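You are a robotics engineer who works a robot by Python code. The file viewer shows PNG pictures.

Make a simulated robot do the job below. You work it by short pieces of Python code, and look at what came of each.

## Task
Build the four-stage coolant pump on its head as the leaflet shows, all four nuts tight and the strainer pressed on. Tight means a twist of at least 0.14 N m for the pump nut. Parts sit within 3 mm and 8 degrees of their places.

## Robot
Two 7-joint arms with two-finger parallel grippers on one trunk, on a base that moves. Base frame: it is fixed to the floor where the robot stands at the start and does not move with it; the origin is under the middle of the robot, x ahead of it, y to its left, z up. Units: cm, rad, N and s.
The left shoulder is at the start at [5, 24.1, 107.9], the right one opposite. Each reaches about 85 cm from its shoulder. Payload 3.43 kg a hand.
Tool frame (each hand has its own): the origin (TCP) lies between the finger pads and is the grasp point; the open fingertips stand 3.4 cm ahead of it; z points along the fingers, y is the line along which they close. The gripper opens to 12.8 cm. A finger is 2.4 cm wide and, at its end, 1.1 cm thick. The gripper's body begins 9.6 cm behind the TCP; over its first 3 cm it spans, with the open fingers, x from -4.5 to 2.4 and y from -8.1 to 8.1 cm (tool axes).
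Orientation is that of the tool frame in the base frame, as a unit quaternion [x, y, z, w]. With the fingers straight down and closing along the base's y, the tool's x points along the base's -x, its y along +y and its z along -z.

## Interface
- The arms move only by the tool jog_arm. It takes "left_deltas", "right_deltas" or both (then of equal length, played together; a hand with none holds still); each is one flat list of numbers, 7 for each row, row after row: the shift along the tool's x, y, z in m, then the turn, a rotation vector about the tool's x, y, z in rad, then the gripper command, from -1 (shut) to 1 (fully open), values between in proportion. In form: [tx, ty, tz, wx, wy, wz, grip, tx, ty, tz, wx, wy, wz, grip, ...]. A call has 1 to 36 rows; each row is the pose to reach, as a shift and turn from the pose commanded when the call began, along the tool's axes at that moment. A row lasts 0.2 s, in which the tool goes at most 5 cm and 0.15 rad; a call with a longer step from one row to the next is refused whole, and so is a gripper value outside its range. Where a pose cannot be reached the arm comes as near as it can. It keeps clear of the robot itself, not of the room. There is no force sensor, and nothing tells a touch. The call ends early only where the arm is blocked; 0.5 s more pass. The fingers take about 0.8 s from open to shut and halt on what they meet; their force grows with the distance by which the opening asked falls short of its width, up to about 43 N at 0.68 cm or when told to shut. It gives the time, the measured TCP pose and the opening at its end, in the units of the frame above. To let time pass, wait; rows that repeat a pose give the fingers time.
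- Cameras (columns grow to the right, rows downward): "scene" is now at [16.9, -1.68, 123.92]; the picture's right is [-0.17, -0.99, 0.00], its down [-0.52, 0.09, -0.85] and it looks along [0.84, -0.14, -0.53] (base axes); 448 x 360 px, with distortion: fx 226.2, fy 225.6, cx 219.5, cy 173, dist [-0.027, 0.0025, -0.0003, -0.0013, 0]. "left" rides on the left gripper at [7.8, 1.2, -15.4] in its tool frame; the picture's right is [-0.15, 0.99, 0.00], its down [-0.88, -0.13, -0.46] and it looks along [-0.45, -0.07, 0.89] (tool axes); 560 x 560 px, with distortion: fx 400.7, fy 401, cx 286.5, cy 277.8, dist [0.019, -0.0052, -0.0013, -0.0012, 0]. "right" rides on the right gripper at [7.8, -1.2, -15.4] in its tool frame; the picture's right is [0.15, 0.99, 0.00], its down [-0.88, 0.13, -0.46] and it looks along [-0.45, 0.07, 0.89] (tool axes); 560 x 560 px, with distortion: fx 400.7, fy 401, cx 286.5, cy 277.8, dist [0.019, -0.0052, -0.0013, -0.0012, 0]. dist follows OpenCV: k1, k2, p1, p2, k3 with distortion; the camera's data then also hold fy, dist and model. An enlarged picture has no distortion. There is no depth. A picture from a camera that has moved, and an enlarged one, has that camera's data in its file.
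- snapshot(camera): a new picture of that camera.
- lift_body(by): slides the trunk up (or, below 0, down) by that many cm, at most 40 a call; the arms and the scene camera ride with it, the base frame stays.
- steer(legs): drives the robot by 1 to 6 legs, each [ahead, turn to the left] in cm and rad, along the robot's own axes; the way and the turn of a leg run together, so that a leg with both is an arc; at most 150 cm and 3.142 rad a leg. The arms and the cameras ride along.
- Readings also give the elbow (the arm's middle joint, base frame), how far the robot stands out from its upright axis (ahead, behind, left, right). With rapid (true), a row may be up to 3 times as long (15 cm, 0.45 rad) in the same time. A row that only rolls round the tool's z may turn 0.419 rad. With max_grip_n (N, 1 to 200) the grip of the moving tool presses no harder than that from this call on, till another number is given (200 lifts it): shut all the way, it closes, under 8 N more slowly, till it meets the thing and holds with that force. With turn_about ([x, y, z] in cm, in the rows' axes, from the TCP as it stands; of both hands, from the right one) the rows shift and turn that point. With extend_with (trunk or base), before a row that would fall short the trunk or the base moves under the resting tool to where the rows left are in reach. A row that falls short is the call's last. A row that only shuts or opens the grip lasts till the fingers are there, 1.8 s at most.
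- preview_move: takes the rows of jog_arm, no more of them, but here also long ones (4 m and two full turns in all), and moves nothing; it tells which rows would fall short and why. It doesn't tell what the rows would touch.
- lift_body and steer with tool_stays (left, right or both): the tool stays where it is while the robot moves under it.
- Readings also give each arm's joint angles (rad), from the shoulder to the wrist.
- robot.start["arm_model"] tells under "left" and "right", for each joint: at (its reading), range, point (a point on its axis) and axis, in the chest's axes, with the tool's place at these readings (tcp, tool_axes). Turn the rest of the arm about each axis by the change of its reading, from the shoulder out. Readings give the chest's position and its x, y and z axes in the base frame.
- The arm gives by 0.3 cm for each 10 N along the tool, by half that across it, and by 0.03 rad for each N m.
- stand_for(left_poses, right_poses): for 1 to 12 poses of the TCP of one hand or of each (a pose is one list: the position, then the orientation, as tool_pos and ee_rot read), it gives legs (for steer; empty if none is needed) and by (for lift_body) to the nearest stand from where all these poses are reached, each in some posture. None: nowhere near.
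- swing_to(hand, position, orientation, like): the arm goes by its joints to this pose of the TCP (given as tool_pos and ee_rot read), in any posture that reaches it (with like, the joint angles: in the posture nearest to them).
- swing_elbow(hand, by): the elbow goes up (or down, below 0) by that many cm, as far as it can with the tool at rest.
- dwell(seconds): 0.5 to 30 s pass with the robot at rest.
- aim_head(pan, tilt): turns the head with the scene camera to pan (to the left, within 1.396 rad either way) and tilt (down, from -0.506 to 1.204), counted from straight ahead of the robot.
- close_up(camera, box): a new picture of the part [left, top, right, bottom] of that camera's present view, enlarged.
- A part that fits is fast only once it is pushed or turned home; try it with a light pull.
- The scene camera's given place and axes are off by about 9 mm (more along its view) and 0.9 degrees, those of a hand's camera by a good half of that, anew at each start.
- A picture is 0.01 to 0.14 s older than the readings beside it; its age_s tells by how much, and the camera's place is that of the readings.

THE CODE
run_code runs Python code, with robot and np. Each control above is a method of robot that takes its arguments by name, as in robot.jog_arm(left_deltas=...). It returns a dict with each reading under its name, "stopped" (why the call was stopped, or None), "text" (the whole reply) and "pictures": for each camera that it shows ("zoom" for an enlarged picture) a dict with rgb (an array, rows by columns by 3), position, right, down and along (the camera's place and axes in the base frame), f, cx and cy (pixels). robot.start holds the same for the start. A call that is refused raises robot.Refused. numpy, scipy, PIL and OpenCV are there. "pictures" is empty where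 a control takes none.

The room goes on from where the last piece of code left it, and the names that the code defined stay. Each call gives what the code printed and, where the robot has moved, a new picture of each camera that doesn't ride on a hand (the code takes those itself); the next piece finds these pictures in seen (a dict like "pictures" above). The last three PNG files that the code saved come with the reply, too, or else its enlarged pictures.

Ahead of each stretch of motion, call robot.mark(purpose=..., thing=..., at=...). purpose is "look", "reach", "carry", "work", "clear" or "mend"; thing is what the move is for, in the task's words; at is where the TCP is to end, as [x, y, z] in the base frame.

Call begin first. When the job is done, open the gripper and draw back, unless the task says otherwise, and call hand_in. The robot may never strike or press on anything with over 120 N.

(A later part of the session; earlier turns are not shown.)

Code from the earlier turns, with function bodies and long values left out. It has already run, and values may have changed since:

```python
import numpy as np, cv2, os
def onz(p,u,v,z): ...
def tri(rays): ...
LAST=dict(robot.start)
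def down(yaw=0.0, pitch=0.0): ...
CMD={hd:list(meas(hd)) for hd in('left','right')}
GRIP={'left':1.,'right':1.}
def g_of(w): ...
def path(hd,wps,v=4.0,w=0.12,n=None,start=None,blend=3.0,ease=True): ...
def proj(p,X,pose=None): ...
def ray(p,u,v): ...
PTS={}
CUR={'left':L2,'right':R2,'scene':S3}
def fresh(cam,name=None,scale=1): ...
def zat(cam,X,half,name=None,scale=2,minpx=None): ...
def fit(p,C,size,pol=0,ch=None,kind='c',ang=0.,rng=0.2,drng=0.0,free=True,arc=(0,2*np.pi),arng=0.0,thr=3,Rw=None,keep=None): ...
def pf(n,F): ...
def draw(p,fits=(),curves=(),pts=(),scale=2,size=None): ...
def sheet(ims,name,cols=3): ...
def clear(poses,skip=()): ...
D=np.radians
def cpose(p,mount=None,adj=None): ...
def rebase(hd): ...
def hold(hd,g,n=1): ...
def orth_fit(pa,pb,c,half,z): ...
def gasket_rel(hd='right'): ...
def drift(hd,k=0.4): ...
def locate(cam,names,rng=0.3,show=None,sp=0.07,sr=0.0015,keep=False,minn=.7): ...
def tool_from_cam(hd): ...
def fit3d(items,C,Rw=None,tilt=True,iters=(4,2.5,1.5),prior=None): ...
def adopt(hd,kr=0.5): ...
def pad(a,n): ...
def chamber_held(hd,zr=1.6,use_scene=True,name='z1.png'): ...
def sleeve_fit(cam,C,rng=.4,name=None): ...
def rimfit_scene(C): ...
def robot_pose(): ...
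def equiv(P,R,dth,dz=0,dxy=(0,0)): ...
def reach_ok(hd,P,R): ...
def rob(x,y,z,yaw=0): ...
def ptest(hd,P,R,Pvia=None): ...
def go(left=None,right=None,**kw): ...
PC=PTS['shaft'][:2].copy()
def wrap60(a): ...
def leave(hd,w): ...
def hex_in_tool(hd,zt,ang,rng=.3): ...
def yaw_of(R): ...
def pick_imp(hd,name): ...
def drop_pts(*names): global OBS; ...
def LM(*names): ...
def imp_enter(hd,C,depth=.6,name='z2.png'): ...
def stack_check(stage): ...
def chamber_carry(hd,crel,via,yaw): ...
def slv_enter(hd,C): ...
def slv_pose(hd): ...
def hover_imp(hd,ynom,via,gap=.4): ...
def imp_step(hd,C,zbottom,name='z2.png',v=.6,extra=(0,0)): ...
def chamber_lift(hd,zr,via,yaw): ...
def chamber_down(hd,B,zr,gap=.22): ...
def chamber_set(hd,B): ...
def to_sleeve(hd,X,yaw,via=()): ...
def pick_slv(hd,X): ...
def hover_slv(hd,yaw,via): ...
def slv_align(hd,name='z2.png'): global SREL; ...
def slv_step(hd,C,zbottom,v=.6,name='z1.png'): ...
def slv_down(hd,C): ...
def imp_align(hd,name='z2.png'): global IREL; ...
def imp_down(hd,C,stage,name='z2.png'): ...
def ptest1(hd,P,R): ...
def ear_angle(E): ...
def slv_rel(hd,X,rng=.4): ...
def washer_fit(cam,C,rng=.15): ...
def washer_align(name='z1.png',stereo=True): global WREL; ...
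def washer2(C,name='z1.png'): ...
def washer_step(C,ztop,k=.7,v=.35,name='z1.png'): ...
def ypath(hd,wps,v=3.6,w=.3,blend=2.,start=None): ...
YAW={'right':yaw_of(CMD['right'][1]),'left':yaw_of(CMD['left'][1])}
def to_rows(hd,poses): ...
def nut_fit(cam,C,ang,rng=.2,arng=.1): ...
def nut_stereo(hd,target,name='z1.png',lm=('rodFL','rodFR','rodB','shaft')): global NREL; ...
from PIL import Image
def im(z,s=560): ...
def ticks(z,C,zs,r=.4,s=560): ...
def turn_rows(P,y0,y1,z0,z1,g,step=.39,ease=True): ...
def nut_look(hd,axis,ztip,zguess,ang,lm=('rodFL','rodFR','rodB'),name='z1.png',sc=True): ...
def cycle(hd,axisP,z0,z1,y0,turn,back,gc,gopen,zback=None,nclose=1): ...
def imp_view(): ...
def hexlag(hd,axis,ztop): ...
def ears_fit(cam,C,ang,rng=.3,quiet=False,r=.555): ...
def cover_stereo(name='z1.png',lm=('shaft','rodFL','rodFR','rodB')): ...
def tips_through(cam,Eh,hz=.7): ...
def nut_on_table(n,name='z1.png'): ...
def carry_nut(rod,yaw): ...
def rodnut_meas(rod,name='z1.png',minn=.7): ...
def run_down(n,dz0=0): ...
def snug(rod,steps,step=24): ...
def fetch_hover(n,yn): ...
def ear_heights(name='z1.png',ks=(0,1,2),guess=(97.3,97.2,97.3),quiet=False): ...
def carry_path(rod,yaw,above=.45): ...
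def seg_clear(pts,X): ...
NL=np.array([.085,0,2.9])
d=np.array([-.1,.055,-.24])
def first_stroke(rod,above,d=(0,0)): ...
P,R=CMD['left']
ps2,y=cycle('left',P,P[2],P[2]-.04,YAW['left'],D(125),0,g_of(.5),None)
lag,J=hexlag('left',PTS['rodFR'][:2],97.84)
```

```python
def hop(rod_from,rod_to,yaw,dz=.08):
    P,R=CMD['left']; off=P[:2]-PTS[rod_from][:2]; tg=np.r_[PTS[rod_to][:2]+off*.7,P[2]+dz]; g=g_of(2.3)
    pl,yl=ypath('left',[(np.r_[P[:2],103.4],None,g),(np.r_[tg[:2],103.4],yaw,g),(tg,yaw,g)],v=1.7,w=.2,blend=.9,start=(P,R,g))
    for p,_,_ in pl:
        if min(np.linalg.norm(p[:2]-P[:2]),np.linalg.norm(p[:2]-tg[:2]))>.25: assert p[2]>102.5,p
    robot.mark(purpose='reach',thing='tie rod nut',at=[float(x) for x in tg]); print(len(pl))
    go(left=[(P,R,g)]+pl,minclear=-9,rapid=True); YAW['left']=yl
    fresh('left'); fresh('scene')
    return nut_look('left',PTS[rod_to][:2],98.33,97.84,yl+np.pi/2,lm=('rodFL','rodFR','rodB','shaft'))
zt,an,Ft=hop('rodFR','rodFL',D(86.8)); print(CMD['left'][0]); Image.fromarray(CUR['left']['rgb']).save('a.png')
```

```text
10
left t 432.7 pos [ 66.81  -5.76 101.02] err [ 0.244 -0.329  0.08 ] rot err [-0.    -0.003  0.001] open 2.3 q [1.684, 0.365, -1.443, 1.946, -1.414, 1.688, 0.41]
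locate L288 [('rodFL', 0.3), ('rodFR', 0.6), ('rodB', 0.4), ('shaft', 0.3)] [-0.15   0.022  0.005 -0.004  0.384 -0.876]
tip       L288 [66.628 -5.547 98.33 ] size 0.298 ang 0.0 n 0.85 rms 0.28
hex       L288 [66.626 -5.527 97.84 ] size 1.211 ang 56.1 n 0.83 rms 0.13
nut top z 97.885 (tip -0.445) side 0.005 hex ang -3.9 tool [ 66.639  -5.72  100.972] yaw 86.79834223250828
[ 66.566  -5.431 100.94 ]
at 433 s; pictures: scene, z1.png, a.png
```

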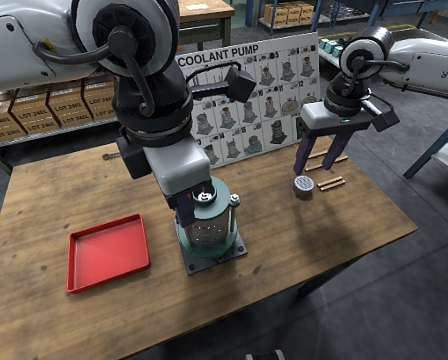

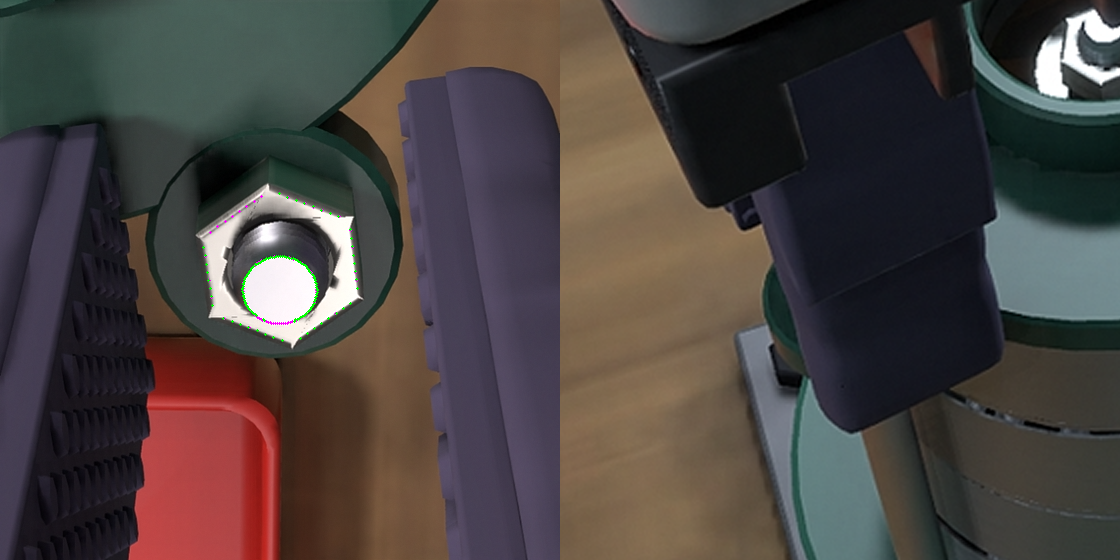

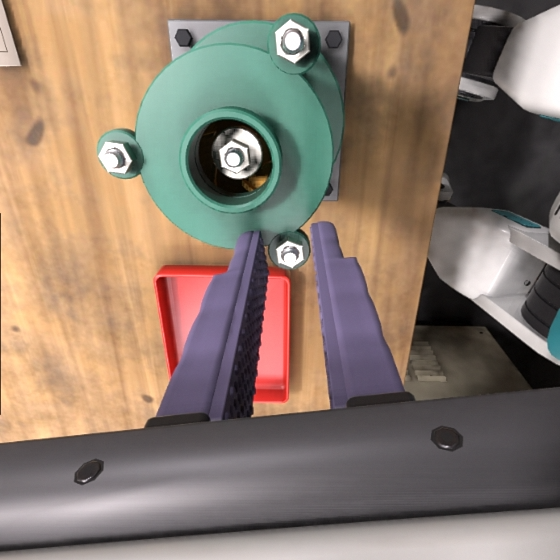

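```python
def regrip_turn(rod,d,first=16):
    P,R=CMD['left']; P=P+d; y=YAW['left']
    robot.mark(purpose='work',thing='tie rod nut',at=[float(x) for x in P])
    ps=[(P,R,g_of(2.0)),(P,R,g_of(2.0)),(P,R,g_of(.5))]+turn_rows(P,y,y-D(first),P[2],P[2],g_of(.5),step=.2)
    go(left=ps,minclear=-9); YAW['left']=y-D(first)
    lag,J=hexlag('left',PTS[rod][:2],97.84); Image.fromarray(J).save('z2.png')
    if LAST['left_opening']<1.31 and abs(lag)<D(9): lag=snug(rod,4,step=16)
    print(tool_from_cam('left')[0]); return lag
regrip_turn('rodFL',np.array([0,.13,-.2]),20)
```

```text
left t 434.6 pos [ 66.69  -5.64 100.73] err [ 0.124 -0.339 -0.01 ] rot err [-0.001 -0.003  0.009] open 1.19 q [1.663, 0.368, -1.428, 1.955, -1.428, 1.7, 0.073]
  lag 0.6 n 0.65 open 1.19 yawerr 0.44
left t 435.4 pos [ 66.69  -5.63 100.73] err [ 0.124 -0.329 -0.005] rot err [0.    0.    0.002] open 1.2 q [1.646, 0.37, -1.426, 1.955, -1.44, 1.702, -0.213]
  lag 0.6 n 0.71 open 1.20 yawerr 0.05
left t 436.1 pos [ 66.68  -5.63 100.73] err [ 0.114 -0.329 -0.   ] rot err [0.    0.    0.008] open 1.2 q [1.634, 0.367, -1.415, 1.957, -1.449, 1.714, -0.485]
  lag 1.2 n 0.56 open 1.20 yawerr 0.36
left t 436.8 pos [ 66.68  -5.62 100.73] err [ 0.114 -0.319  0.005] rot err [ 0.002 -0.002  0.005] open 1.2 q [1.623, 0.365, -1.403, 1.955, -1.454, 1.726, -0.766]
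  lag 1.3 n 0.62 open 1.20 yawerr 0.20
left t 437.5 pos [ 66.7   -5.6  100.72] err [ 0.134 -0.299 -0.   ] rot err [-0.     0.006  0.011] open 1.25 q [1.609, 0.367, -1.391, 1.953, -1.459, 1.735, -1.04]
  lag 2.4 n 0.48 open 1.25 yawerr 0.59
turned 64 yaw 2.7999999999999976
[ 66.668  -5.523 100.709]
at 437 s; pictures: scene, z2.png, z1.png
```

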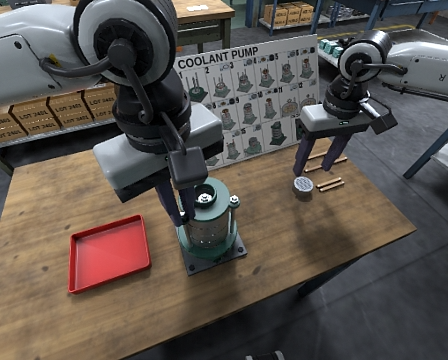

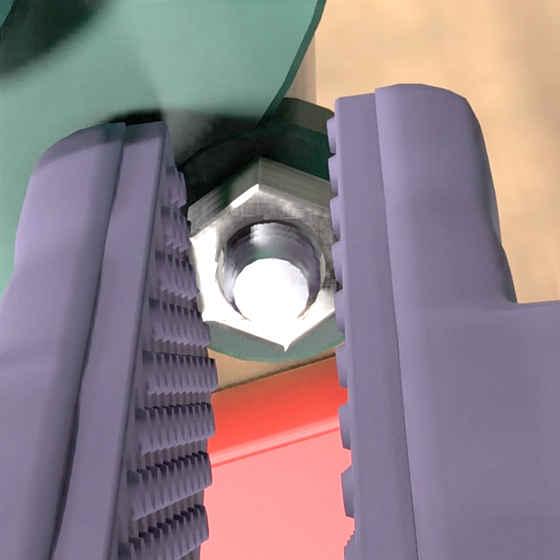

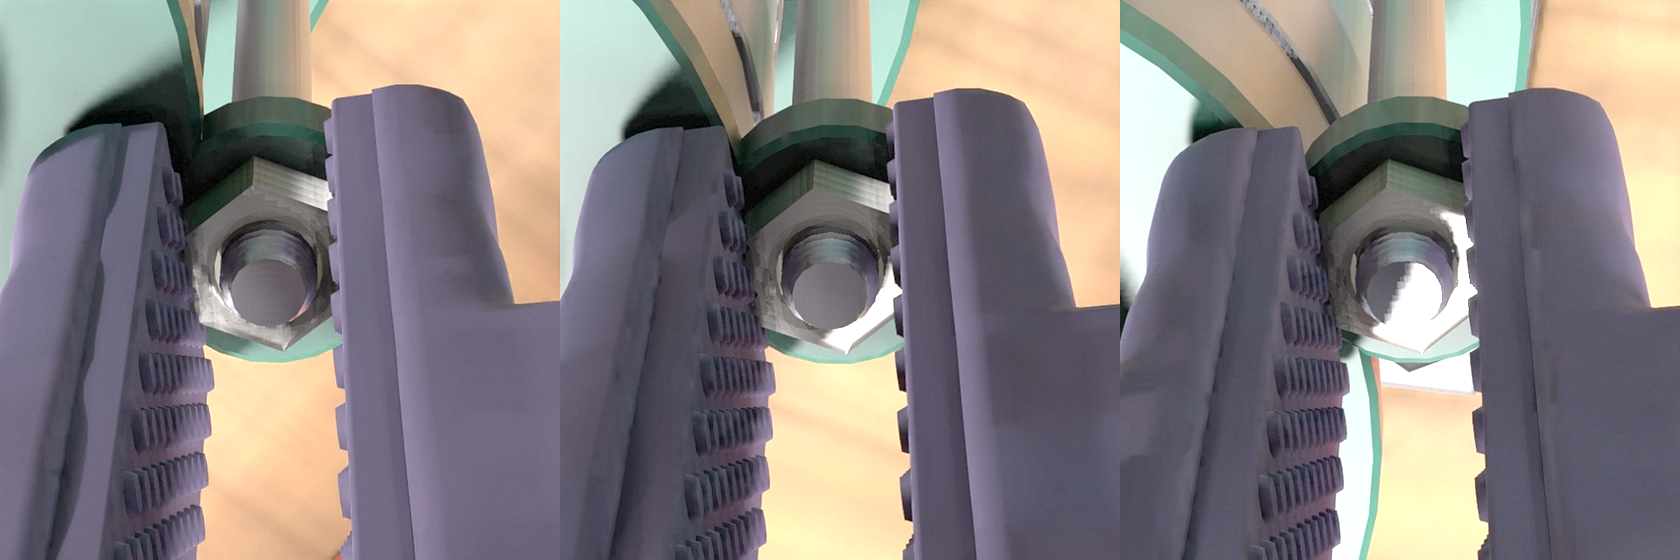

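```python
lag=snug('rodFL',2,step=16)
H=ear_heights(ks=(0,2),guess=(97.2,97.2,97.2),name='z2.png')
```

```text
left t 438.2 pos [ 66.7   -5.61 100.72] err [ 0.134 -0.309  0.005] rot err [0.002 0.002 0.012] open 1.26 q [1.6, 0.361, -1.382, 1.953, -1.466, 1.747, -1.316]
  lag 5.2 n 0.54 open 1.26 yawerr 0.74
left t 438.9 pos [ 66.71  -5.6  100.72] err [ 0.144 -0.299  0.01 ] rot err [ 0.005 -0.003  0.01 ] open 1.28 q [1.592, 0.361, -1.372, 1.957, -1.473, 1.756, -1.597]
  lag 6.2 n 0.62 open 1.28 yawerr 0.42
turned 32 yaw -29.200000000000003
locate S297 [('rodFL', 0.1), ('rodFR', 0.4), ('shaft', 0.5)] [-0.011  0.015 -0.021  0.276  0.319 -0.02 ]
ear 0 z 97.152 side -0.060 n 0.29
ear 2 z 97.118 side 0.022 n 0.70
at 439 s; pictures: scene, z1.png, z2.png
```

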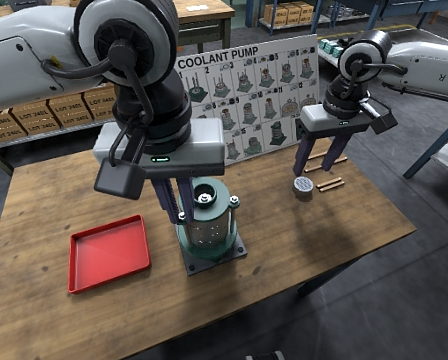

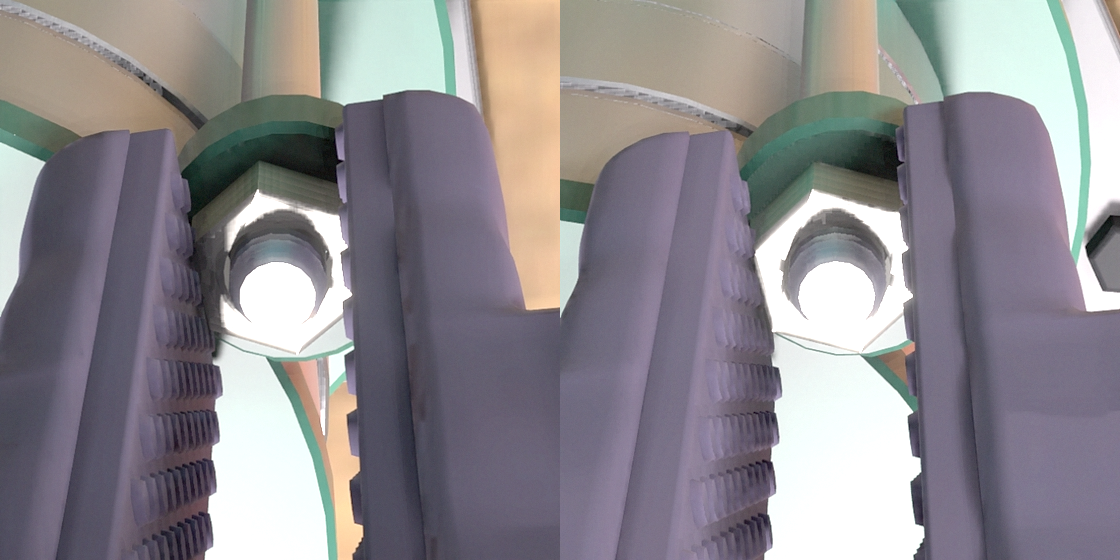

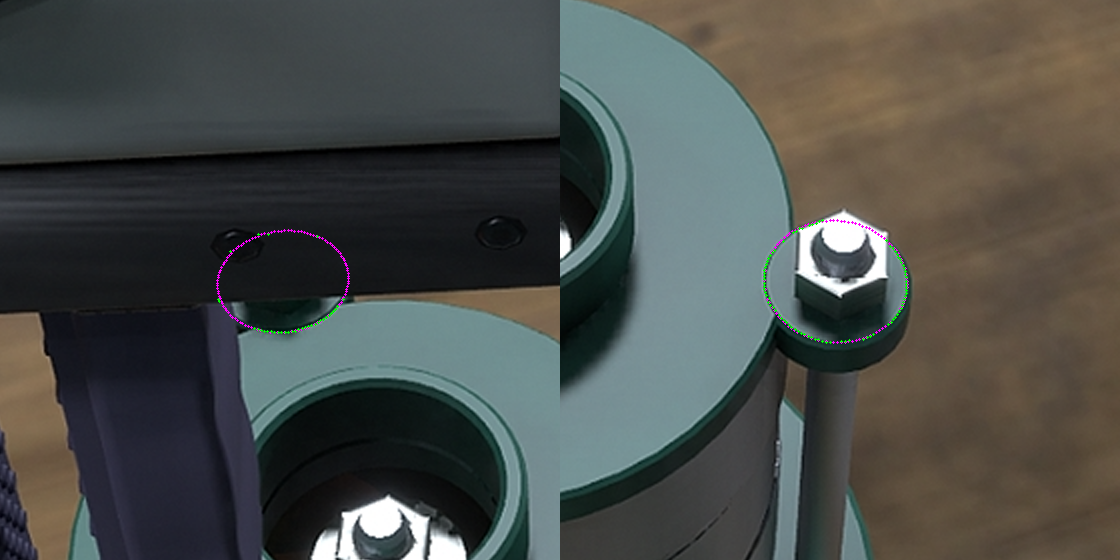

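```python
lag=snug('rodFL',3,step=14)
```

```text
left t 439.7 pos [ 66.73  -5.62 100.72] err [ 0.164 -0.319  0.015] rot err [ 0.    -0.004  0.009] open 1.36 q [1.667, 0.368, -1.421, 1.951, -1.421, 1.71, -1.847]
  lag 19.1 n 0.62 open 1.36 yawerr 0.43
turned 14 yaw -43.2
at 440 s; pictures: scene, z1.png
```

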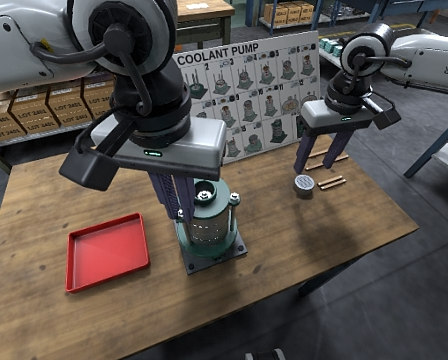

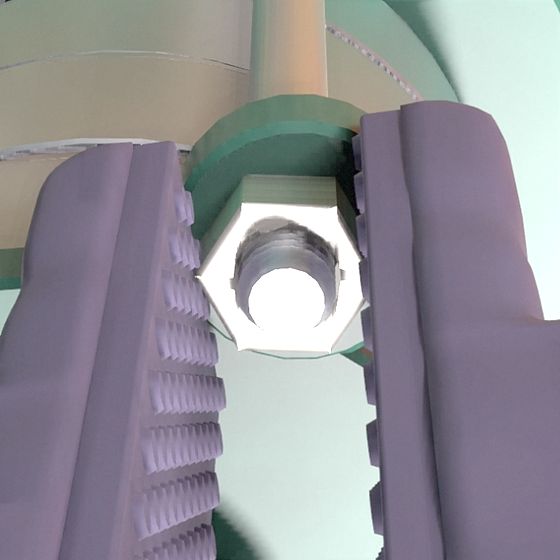

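```python
zt,an,Ft=hop('rodFL','rodB',D(40.7),dz=.1); print(CMD['left'][0]); Image.fromarray(CUR['left']['rgb']).save('a.png')
```

```text
12
left t 443.3 pos [ 73.35 -11.71 100.86] err [ 0.066 -0.305  0.055] rot err [-0.    -0.004  0.005] open 2.36 q [1.717, 0.241, -1.529, 1.564, -1.433, 1.649, -0.654]
locate L299 [('rodFR', 0.1), ('rodB', 0.1), ('shaft', 0.1)] [ 0.031  0.022 -0.009  0.144 -0.207 -0.241]
tip       L299 [ 73.325 -11.578  98.33 ] size 0.296 ang 0.0 n 0.81 rms 0.37
hex       L299 [ 73.311 -11.6    97.84 ] size 1.253 ang 11.3 n 0.67 rms 0.35
nut top z 97.787 (tip -0.543) side -0.011 hex ang 11.3 tool [ 73.393 -11.655 100.798] yaw 40.968611431364096
[ 73.284 -11.405 100.805]
at 443 s; pictures: scene, z1.png, a.png
```

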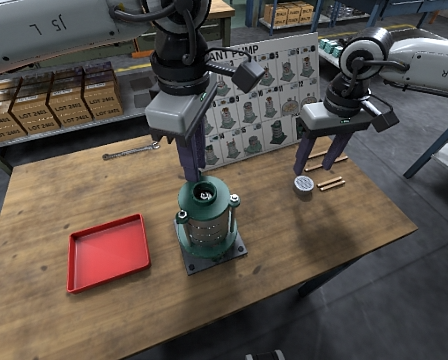

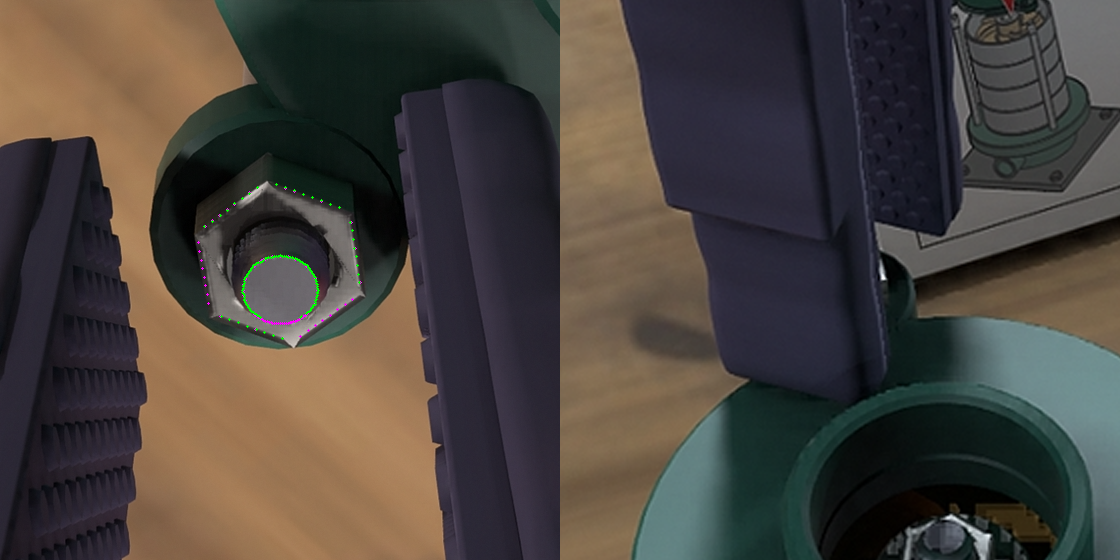

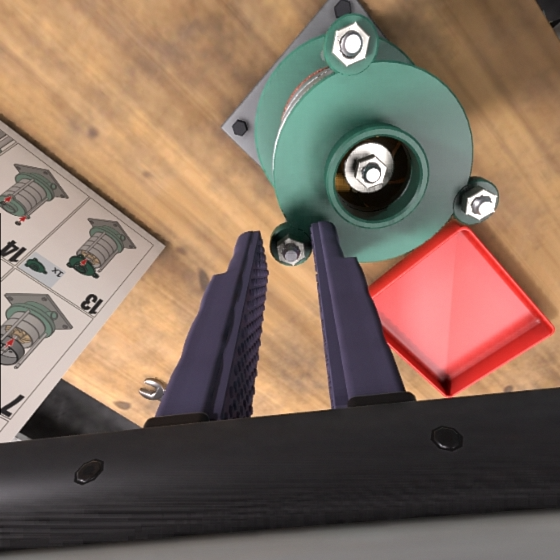

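```python
def regrip_turn(rod,d,first=16):
    P,R=CMD['left']; P=P+d; y=YAW['left']
    robot.mark(purpose='work',thing='tie rod nut',at=[float(x) for x in P])
    ps=[(P,R,g_of(2.0)),(P,R,g_of(.5))]+turn_rows(P,y,y-D(first),P[2],P[2],g_of(.5),step=.2)
    go(left=ps,minclear=-9); YAW['left']=y-D(first)
    lag,J=hexlag('left',PTS[rod][:2],97.82); Image.fromarray(J).save('z2.png')
    if LAST['left_opening']<1.31 and abs(lag)<D(9): lag=snug(rod,4,step=16)
    print(tool_from_cam('left')[0]); return lag
regrip_turn('rodB',np.array([-.05,.06,-.08]),18)
```

```text
left t 445.0 pos [ 73.33 -11.56 100.76] err [ 0.096 -0.215  0.035] rot err [ 0.    -0.002  0.006] open 1.33 q [1.703, 0.244, -1.515, 1.567, -1.443, 1.66, -0.963]
  lag 17.9 n 0.67 open 1.33 yawerr 0.44
[ 73.326 -11.587 100.711]
at 445 s; pictures: scene, z2.png
```

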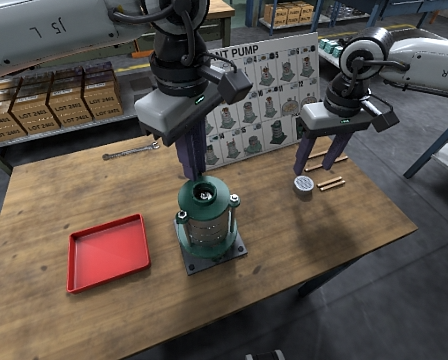

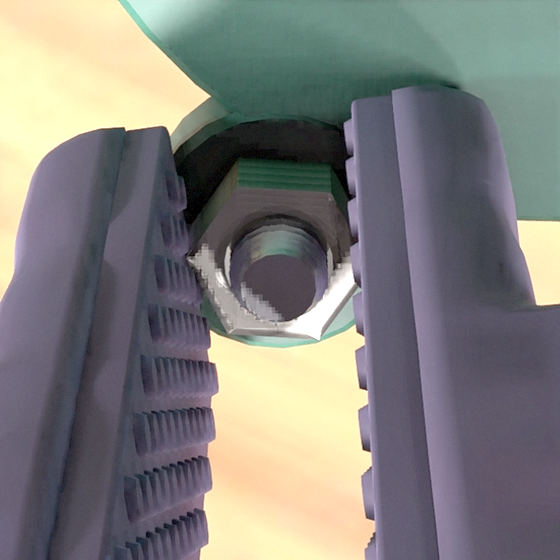

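```python
fresh('right','a.png'); fresh('scene'); print(drift('right'))
locate('scene',LM('rodFL','rodFR','rodB','shaft'))
Fs=[]
for cam in('right','scene'):
    z=zat(cam,PTS['strainer'],3.3); F=fit(z,PTS['strainer'],2.41,pol=-1,rng=.4,drng=.1); pf('str',F); Fs.append(F)
X,e=tri([ray(q['p'],*proj(q['p'],q['C'])[0]) for q in Fs]); print(X,e,tool_from_cam('right')[0],CMD['right'][0])
sheet([draw(Fs[0]['p'],[Fs[0]],scale=1)],'z1.png',1)
# neck
zz=zat('scene',np.r_[PC,98.55],3); Fn=fit(zz,np.r_[PC,98.55],1.8,pol=1,rng=.3,drng=.2); pf('neck bore',Fn)
sheet([draw(zz,[Fn],scale=2)],'z2.png',1)
```

```text
(array([-0.114, -0.152,  0.068]), array([-0.   , -0.003, -0.002]))
locate S303 [('rodFR', 0.1)] [-0.014  0.016 -0.014  0.31   0.307  0.034]
str       R302 [ 66.424 -38.572  82.8  ] size 2.388 ang 0.0 n 0.81 rms 0.39
str       S303 [ 66.453 -38.358  82.8  ] size 2.412 ang 0.0 n 0.91 rms 0.24
[ 66.544 -38.586  82.506] [0.02, 0.02] [ 66.399 -38.566  91.56 ] [ 66.454 -38.461  91.527]
neck bore S303 [ 68.202 -10.417  98.55 ] size 1.797 ang 0.0 n 0.85 rms 0.23
at 445 s; pictures: a.png, z1.png, z2.png
```

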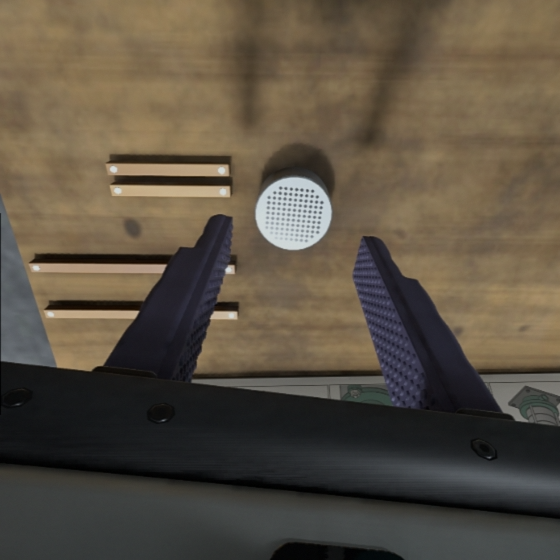

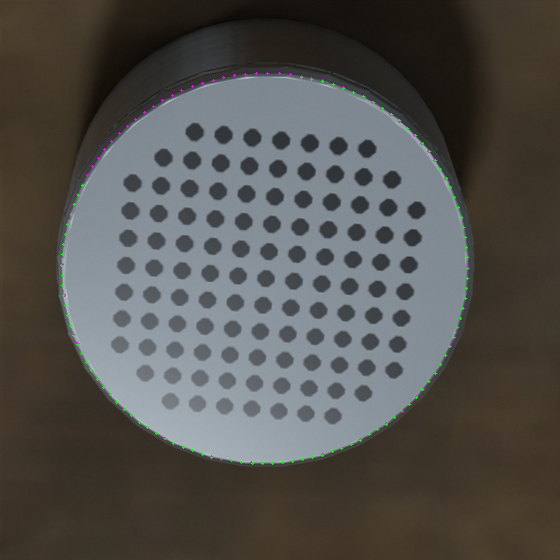

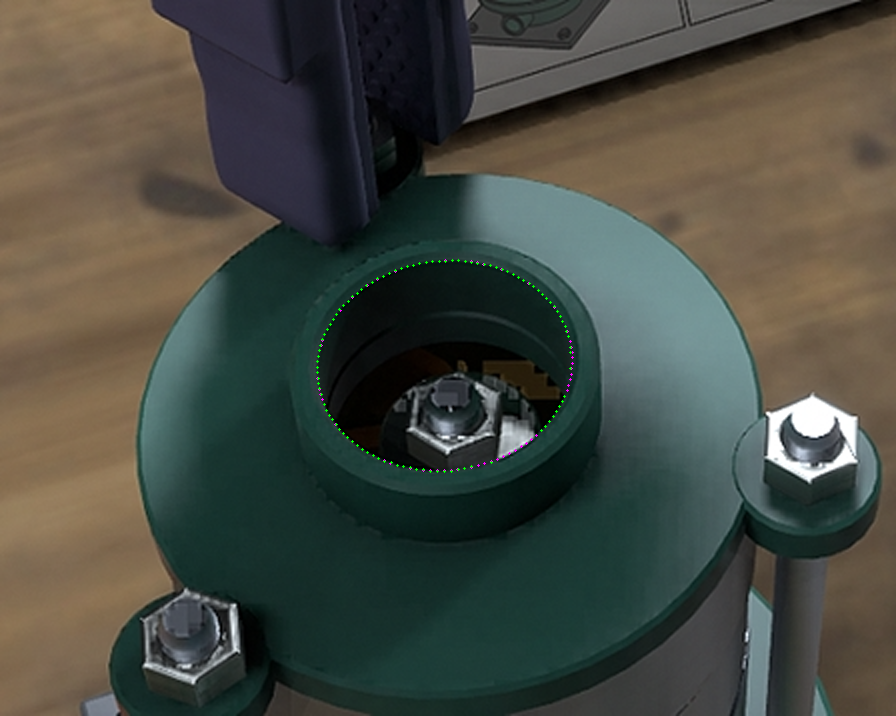

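```python
z=Fs[0]['p']; o,_=cpose(z); u0=proj(z,Fs[0]['C'])[0]
for h in (2.3,2.5,2.7,2.9):
    X=onz(z,*u0,80+h); r_=Fs[0]['size']*np.linalg.norm(X-o)/np.linalg.norm(Fs[0]['C']-o); a0=np.arctan2(*(o-X)[1::-1])
    Fb=fit(z,np.r_[X[:2],80.0],r_+.06,pol=0,rng=.3,free=False,arc=(a0-1.1,a0+1.1),thr=.8); print(h,X,r_,Fb['C'][:2]-X[:2],Fb['n'],Fb['rms'])
Pt,Rt=tool_from_cam('right'); X=onz(z,*u0,82.6)
P,R=CMD['right']; tg=np.r_[P[:2]+(X-Pt)[:2]*.8,84.35]
pr=path('right',[(tg,down(YAW['right']),g_of(5.9))],v=1.6)
Pl,Rl=CMD['left']; g=g_of(2.4); hv=np.array([80,16,106.])
pl,yl=ypath('left',[(Pl+[0,0,3.3],None,g),(hv,D(10),g_of(7))],v=3.4,w=.12,blend=1.2,start=(Pl,Rl,g))
for p,_,_ in pl:
    if .4<np.linalg.norm(p[:2]-Pl[:2]): assert p[2]>102.5,p
print(len(pl),clear(pl))
robot.mark(purpose='reach',thing='strainer',at=[float(x) for x in tg])
go(left=[(Pl,Rl,g)]+pl,right=pr,minclear=-9); YAW['left']=yl
fresh('right'); fresh('scene'); Pt,Rt=tool_from_cam('right')
z=zat('right',X,3.3); F=fit(z,X,2.41,pol=-1,rng=.4,drng=.1); pf('str',F); print(Rt.inv().apply(F['C']-Pt),Pt)
sheet([draw(z,[F],scale=1)],'z1.png',1)
H=ear_heights(guess=(97.2,97.2,97.2),name='z2.png')
```

```text
2.3 [ 66.588 -38.598  82.3  ] 2.4368189703324132 [-0.074  0.021] 1.0 0.22511078953314037
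2.5 [ 66.522 -38.588  82.5  ] 2.4173069552580935 [-0.029  0.015] 0.97 0.4656809434326415
2.7 [ 66.457 -38.577  82.7  ] 2.3977949401837737 [0.018 0.014] 0.74 0.4223162965768824
2.9 [ 66.391 -38.567  82.9  ] 2.3782829251094535 [ 0.061 -0.02 ] 0.69 0.4992162827396459
11 {'board': (13.64, 'body', 0), 'rods': (1.14, 'fing-', 0), 'hood': (23.46, 'fing+', 10), 'stack': (2.56, 'fing+', 0)}
left t 448.2 pos [ 79.97  15.53 105.95] err [-0.03 -0.47 -0.05] rot err [0.008 0.003 0.006] open 7.35 q [1.751, 1.093, -1.361, 2.005, -1.332, 1.873, -1.564]
right t 448.2 pos [ 66.55 -38.63  84.35] err [ 0.023 -0.156  0.   ] rot err [-0.001 -0.004 -0.001] open 5.99 q [1.504, 0.815, -1.768, 1.595, -1.625, 1.325, -2.44]
str       R304 [ 66.569 -38.661  82.6  ] size 2.406 ang 0.0 n 0.82 rms 0.34
[-0.055 -0.078  1.718] [ 66.541 -38.566  84.318]
locate S306 [('rodFL', 0.6), ('rodFR', 0.4), ('rodB', 0.5), ('shaft', 0.4)] [-0.028  0.017 -0.013  0.154  0.099  0.039]
ear 0 z 97.169 side -0.055 n 0.61
ear 1 z 97.106 side 0.023 n 0.62
ear 2 z 97.124 side 0.022 n 0.63
at 448 s; pictures: scene, z1.png, z2.png
```

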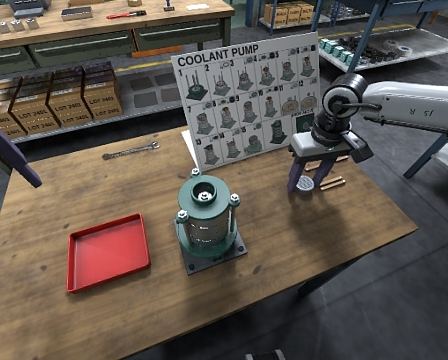

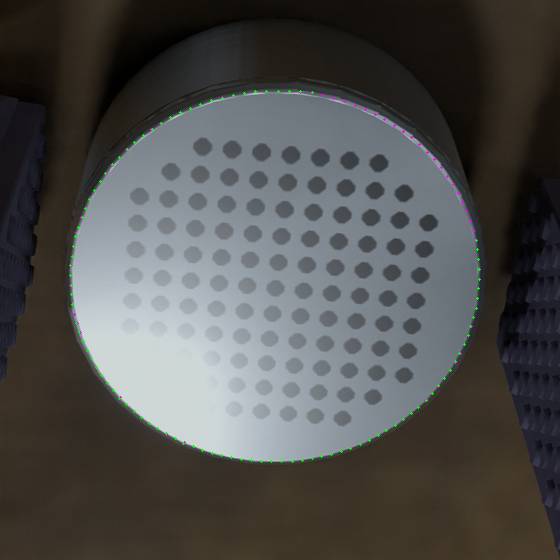

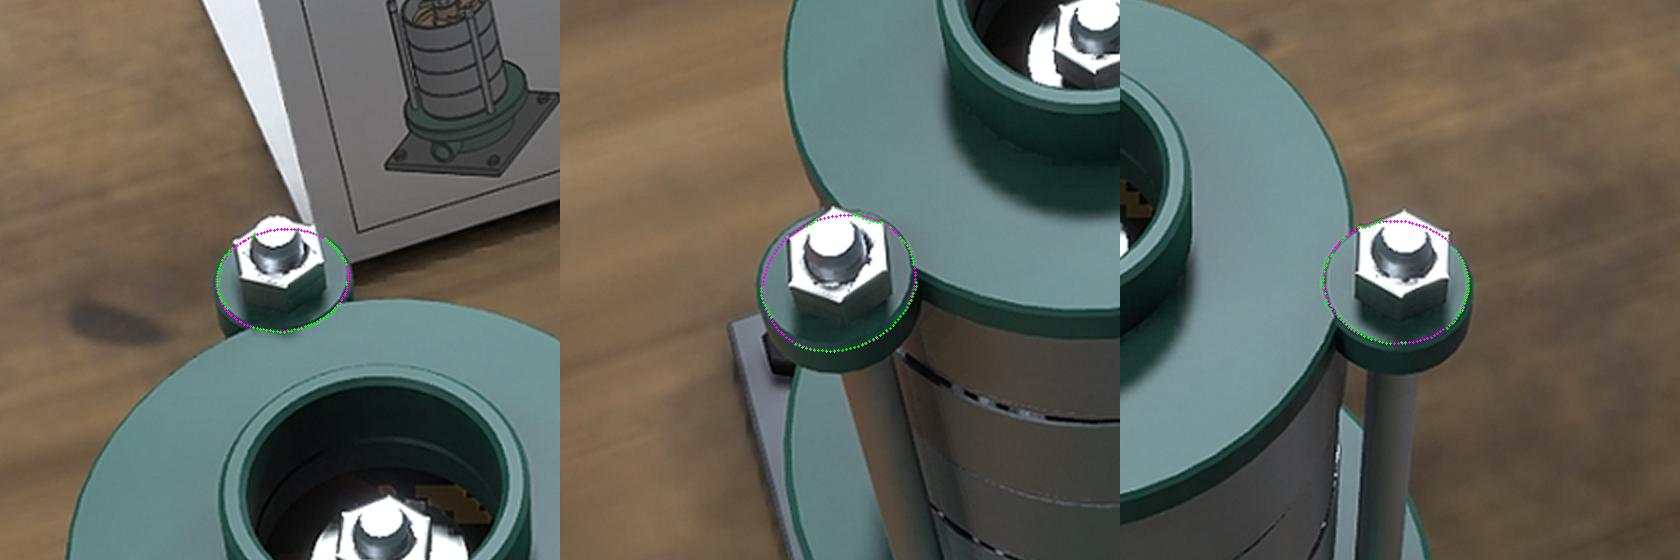

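```python
zz=zat('scene',np.r_[PC,98.3],3)
for zt_ in(98.45,98.55):
    Fn=fit(zz,np.r_[PC,zt_],1.8,pol=1,rng=.3,drng=.1); pf('neck bore',Fn)
Fp=fit(zat('scene',np.r_[PC,97.1],5),np.r_[PC,97.1],4.45,pol=0,rng=.3,drng=.15); pf('plate',Fp)
NC=np.array([68.225,-10.44,98.53])
SREL=Rt.inv().apply(F['C']-Pt)
go(right=hold('right',g_of(4.45),1)); print(LAST['right_opening']); assert 4.6<LAST['right_opening']<5.2
fresh('right'); Pt,Rt=tool_from_cam('right'); z=zat('right',X,3.3); F=fit(z,np.r_[X[:2],Pt[2]-1.73],2.41,pol=-1,rng=.4,drng=.05); pf('str',F); SREL=Rt.inv().apply(F['C']-Pt); print(SREL)
P,R=CMD['right']; yt=D(-12); tg=np.r_[NC[:2]-down(yt).apply(SREL)[:2],NC[2]+2.6+SREL[2]+.7]
pr,yr=ypath('right',[(P+[0,0,8],None),(np.r_[67.4,-24,104.2],yt),(tg,yt)],v=3.4,w=.12,blend=4)
for p,_,_ in pr:
    if np.linalg.norm(p[:2]-PC)<10: assert p[2]>103.45,p
print(len(pr),clear(pr),tg)
robot.mark(purpose='carry',thing='strainer',at=[float(x) for x in tg])
go(right=pr); YAW['right']=yr
def str_meas(name='z1.png'):
    fresh('right'); fresh('scene')
    locate('right',LM('rodFL','rodFR','rodB')); locate('scene',LM('rodFL','rodFR','rodB'))
    P,R=tool_from_cam('right'); C=P+R.apply(SREL); Fs=[]
    for cam in('right','scene'):
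        z=zat(cam,C-[0,0,1.2],4); F=fit(z,C,2.41,pol=-1,rng=.3,free=False); Fs.append(F); print(cam,F['C'][:2]-NC[:2],F['n'],round(F['rms'],2))
    X,e=tri([ray(q['p'],*proj(q['p'],q['C'])[0]) for q in Fs]); print('stereo',X[:2]-NC[:2],'top %.2f (hand says %.2f)'%(X[2],C[2]),e,'rel',R.inv().apply(Fs[0]['C']-P),'size',fit(Fs[0]['p'],Fs[0]['C'],2.41,pol=-1,rng=.05)['size'],'tool',P,'cmd',CMD['right'][0])
    sheet([draw(Fs[0]['p'],[Fs[0]],scale=1),draw(Fs[1]['p'],[Fs[1]],scale=2)[80:640,170:730]],name); return X,Fs
X,Fs=str_meas()
```

```text
neck bore S306 [ 68.324 -10.486  98.45 ] size 1.908 ang 0.0 n 0.79 rms 0.30
neck bore S306 [ 68.26  -10.457  98.55 ] size 1.902 ang 0.0 n 0.78 rms 0.29
plate     S306 [ 68.296 -10.464  97.1  ] size 4.469 ang 0.0 n 0.9 rms 0.19
right t 449.4 pos [ 66.55 -38.62  84.35] err [ 0.023 -0.146  0.   ] rot err [-0.001 -0.004 -0.001] open 4.89 q [1.504, 0.815, -1.768, 1.595, -1.625, 1.325, -2.44]
4.89
str       R307 [ 66.596 -38.594  82.584] size 2.411 ang 0.0 n 0.87 rms 0.40
[-0.058 -0.015  1.73 ]
14 {'board': (12.56, 'body', 0), 'rods': (2.28, 'fing+', 13), 'hood': (44.94, 'body', 13), 'stack': (3.76, 'fing+', 13)} [ 68.171 -10.413 103.56 ]
right t 452.6 pos [ 68.22 -10.43 103.44] err [ 0.049 -0.017 -0.12 ] rot err [ 0.002  0.002 -0.001] open 4.94 q [1.838, 0.243, -1.56, 1.714, -1.299, 1.606, -1.895]
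locate R308 [('rodFL', 0.1), ('rodFR', 0.1)] [ 0.006  0.04  -0.013  0.421 -0.034 -0.123]
locate S309 [('rodFR', 0.1)] [-0.015  0.012 -0.013  0.256  0.319  0.001]
right [0.027 0.086] 0.85 0.5
scene [0.044 0.076] 0.66 0.46
stereo [0.01  0.088] top 101.75 (hand says 101.70) [0.0, 0.0] rel [-0.054 -0.01   1.73 ] size 2.4145939754883106 tool [ 68.209 -10.337 103.433] cmd [ 68.171 -10.413 103.56 ]
at 453 s; pictures: scene, z1.png
```

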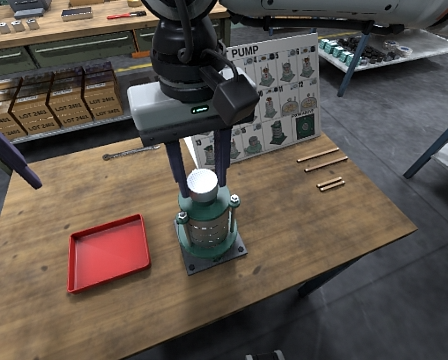

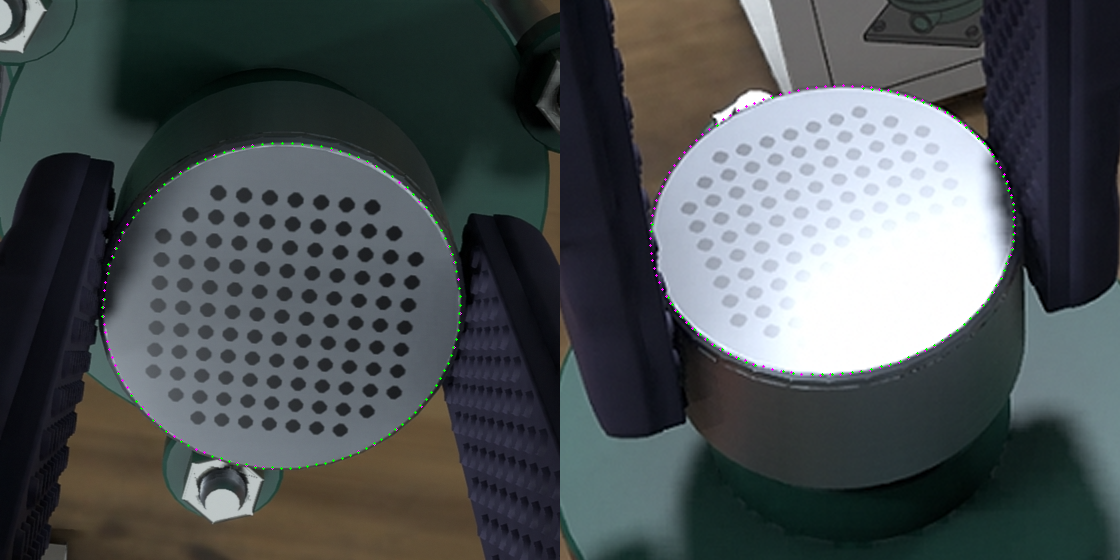

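```python
NC=np.array([68.245,-10.45,98.53])
P,R=CMD['right']; d=np.array([0,-.06,-.45])
go(right=[(P+d*.6,R,GRIP['right']),(P+d,R,GRIP['right'])],minclear=-9)
X,Fs=str_meas()
```

```text
right t 453.3 pos [ 68.19 -10.62 102.98] err [ 0.019 -0.147 -0.13 ] rot err [ 0.004  0.002 -0.001] open 4.94 q [1.831, 0.251, -1.567, 1.726, -1.307, 1.597, -1.894]
locate R310 [('rodFL', 0.1), ('rodFR', 0.1), ('rodB', 0.1)] [-0.001  0.042 -0.004  0.372 -0.04  -0.024]
locate S311 [('rodFR', 0.3), ('rodB', 0.3)] [-0.027  0.013 -0.001  0.26   0.194 -0.13 ]
right [-0.066 -0.102] 0.81 0.48
scene [-0.054 -0.114] 0.83 0.5
stereo [-0.084 -0.101] top 101.28 (hand says 101.24) [0.0, 0.0] rel [-0.056 -0.011  1.73 ] size 2.4139074864142844 tool [ 68.135 -10.538 102.969] cmd [ 68.171 -10.473 103.11 ]
at 453 s; pictures: scene, z1.png
```

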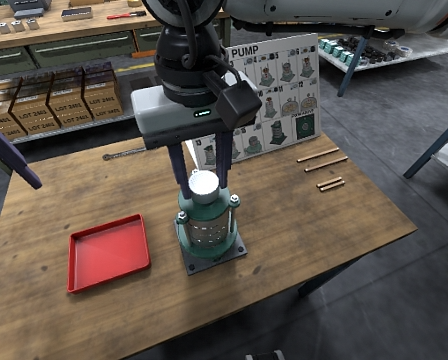

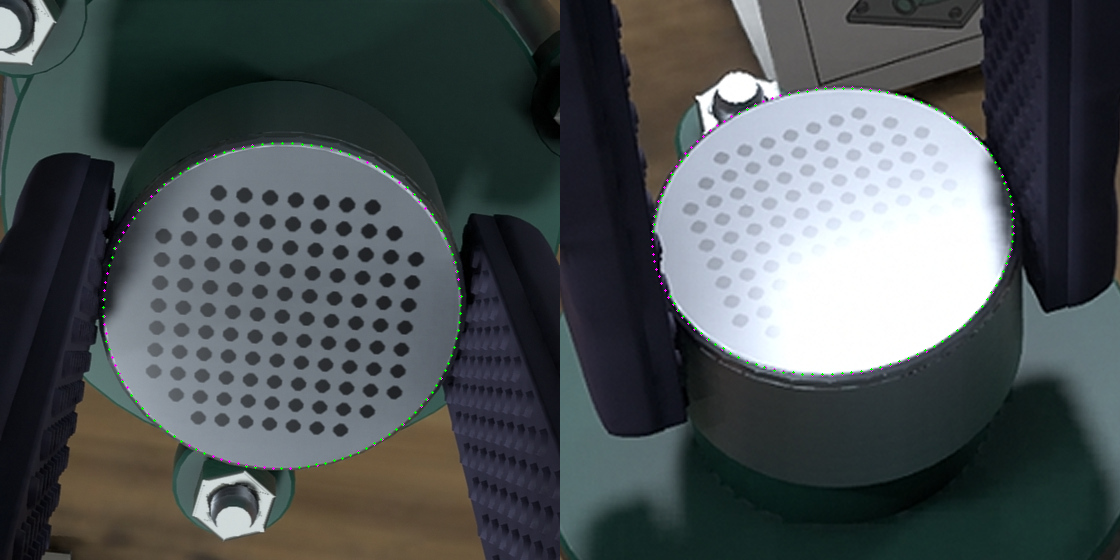

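```python
P,R=CMD['right']; d=np.array([.04,.05,0])
go(right=[(P+d+[0,0,-.03],R,GRIP['right']),(P+d+[0,0,-.2],R,GRIP['right']),(P+d+[0,0,-.45],R,GRIP['right'])],minclear=-9)
X,Fs=str_meas()
```

```text
right t 454.2 pos [ 68.19 -10.48 102.47] err [-0.021 -0.057 -0.19 ] rot err [ 0.002  0.002 -0.001] open 4.94 q [1.822, 0.246, -1.573, 1.724, -1.316, 1.592, -1.892]
locate R312 [('rodFL', 0.2), ('rodFR', 0.1), ('rodB', 0.3)] [ 0.071  0.056  0.001  0.578 -0.38   0.173]
locate S313 [('rodFR', 0.3), ('rodB', 0.3)] [-0.023  0.013 -0.001  0.259  0.152 -0.115]
right [0.023 0.026] 0.78 0.48
scene [0.047 0.018] 0.75 0.51
stereo [0.008 0.03 ] top 100.85 (hand says 100.80) [0.01, 0.01] rel [-0.054 -0.009  1.73 ] size 2.41059101131591 tool [ 68.224 -10.409 102.528] cmd [ 68.211 -10.423 102.66 ]
at 454 s; pictures: scene, z1.png
```

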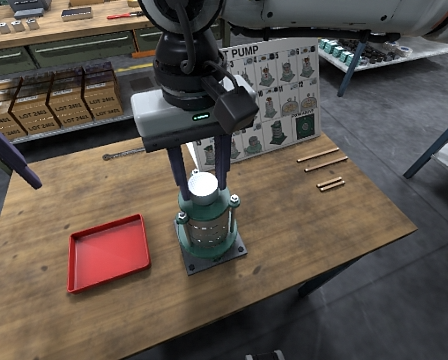

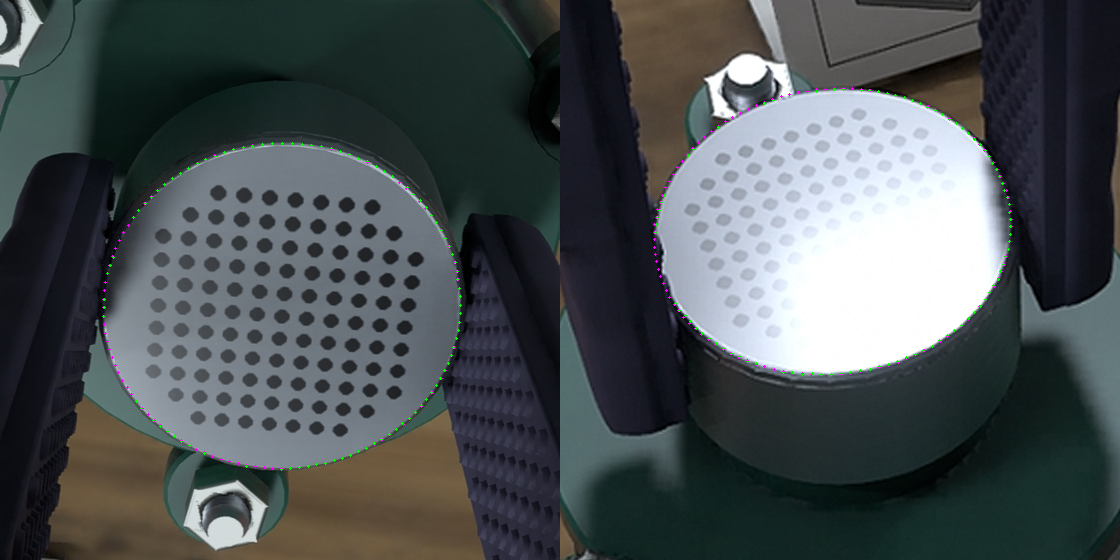

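```python
P,R=CMD['right']; gs=g_of(4.1); Z_in=P[2]
robot.mark(purpose='work',thing='strainer',at=[float(P[0]),float(P[1]),float(P[2]-1.6)])
r=go(right=[(P+[0,0,-d],R,gs) for d in(.1,.35,.65,.95,1.25,1.5,1.65)],minclear=-9)
X,Fs=str_meas()
```

```text
right t 455.8 pos [ 68.25 -10.43 101.43] err [ 0.039 -0.007  0.42 ] rot err [-0.    -0.004 -0.001] open 4.91 q [1.806, 0.248, -1.587, 1.738, -1.344, 1.573, -1.883]
locate R314 [('rodFL', 0.2), ('rodFR', 0.2), ('rodB', 0.2)] [ 0.008  0.025  0.005  0.152 -0.132  0.043]
locate S315 [('rodFR', 0.3), ('rodB', 0.2)] [-0.026  0.014 -0.003  0.268  0.234 -0.082]
right [0.041 0.004] 0.69 0.48
scene [ 0.038 -0.018] 0.89 0.42
stereo [0.009 0.001] top 99.78 (hand says 99.73) [0.01, 0.01] rel [-0.059 -0.012  1.73 ] size 2.4194407319492695 tool [ 68.226 -10.419 101.456] cmd [ 68.211 -10.423 101.01 ]
at 456 s; pictures: scene, z1.png
```

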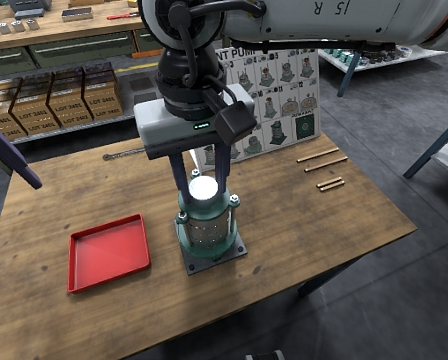

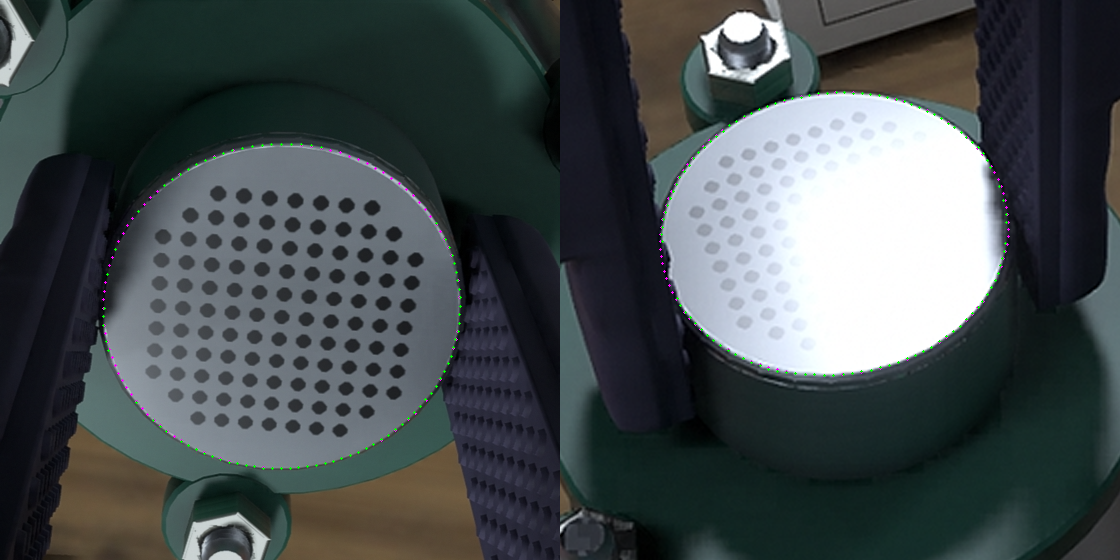

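```python
P,R=CMD['right']
robot.mark(purpose='work',thing='strainer',at=[float(P[0]),float(P[1]),101.4])
r=go(right=[(P+[0,0,-d],R,gs) for d in(.3,.6,.85)],minclear=-9)
X,Fs=str_meas()
```

```text
right t 456.7 pos [ 68.22 -10.47 101.3 ] err [ 0.009 -0.047  1.14 ] rot err [-0.002 -0.016 -0.001] open 4.9 q [1.803, 0.25, -1.588, 1.745, -1.354, 1.567, -1.876]
locate R316 [('rodFL', 0.2), ('rodFR', 0.1), ('rodB', 0.1)] [ 0.069  0.018  0.039  0.235 -0.577 -0.015]
locate S317 [('rodFL', 1.0), ('rodFR', 0.7), ('rodB', 0.7)] [-0.014 -0.007 -0.04   0.098  0.106  0.17 ]
right [ 0.099 -0.005] 0.53 0.53
scene [ 0.095 -0.047] 0.96 0.38
stereo [ 0.034 -0.009] top 99.75 (hand says 99.64) [0.01, 0.01] rel [-0.118 -0.012  1.731] size 2.427688178932592 tool [ 68.209 -10.409 101.371] cmd [ 68.211 -10.423 100.16 ]
at 457 s; pictures: scene, z1.png
```

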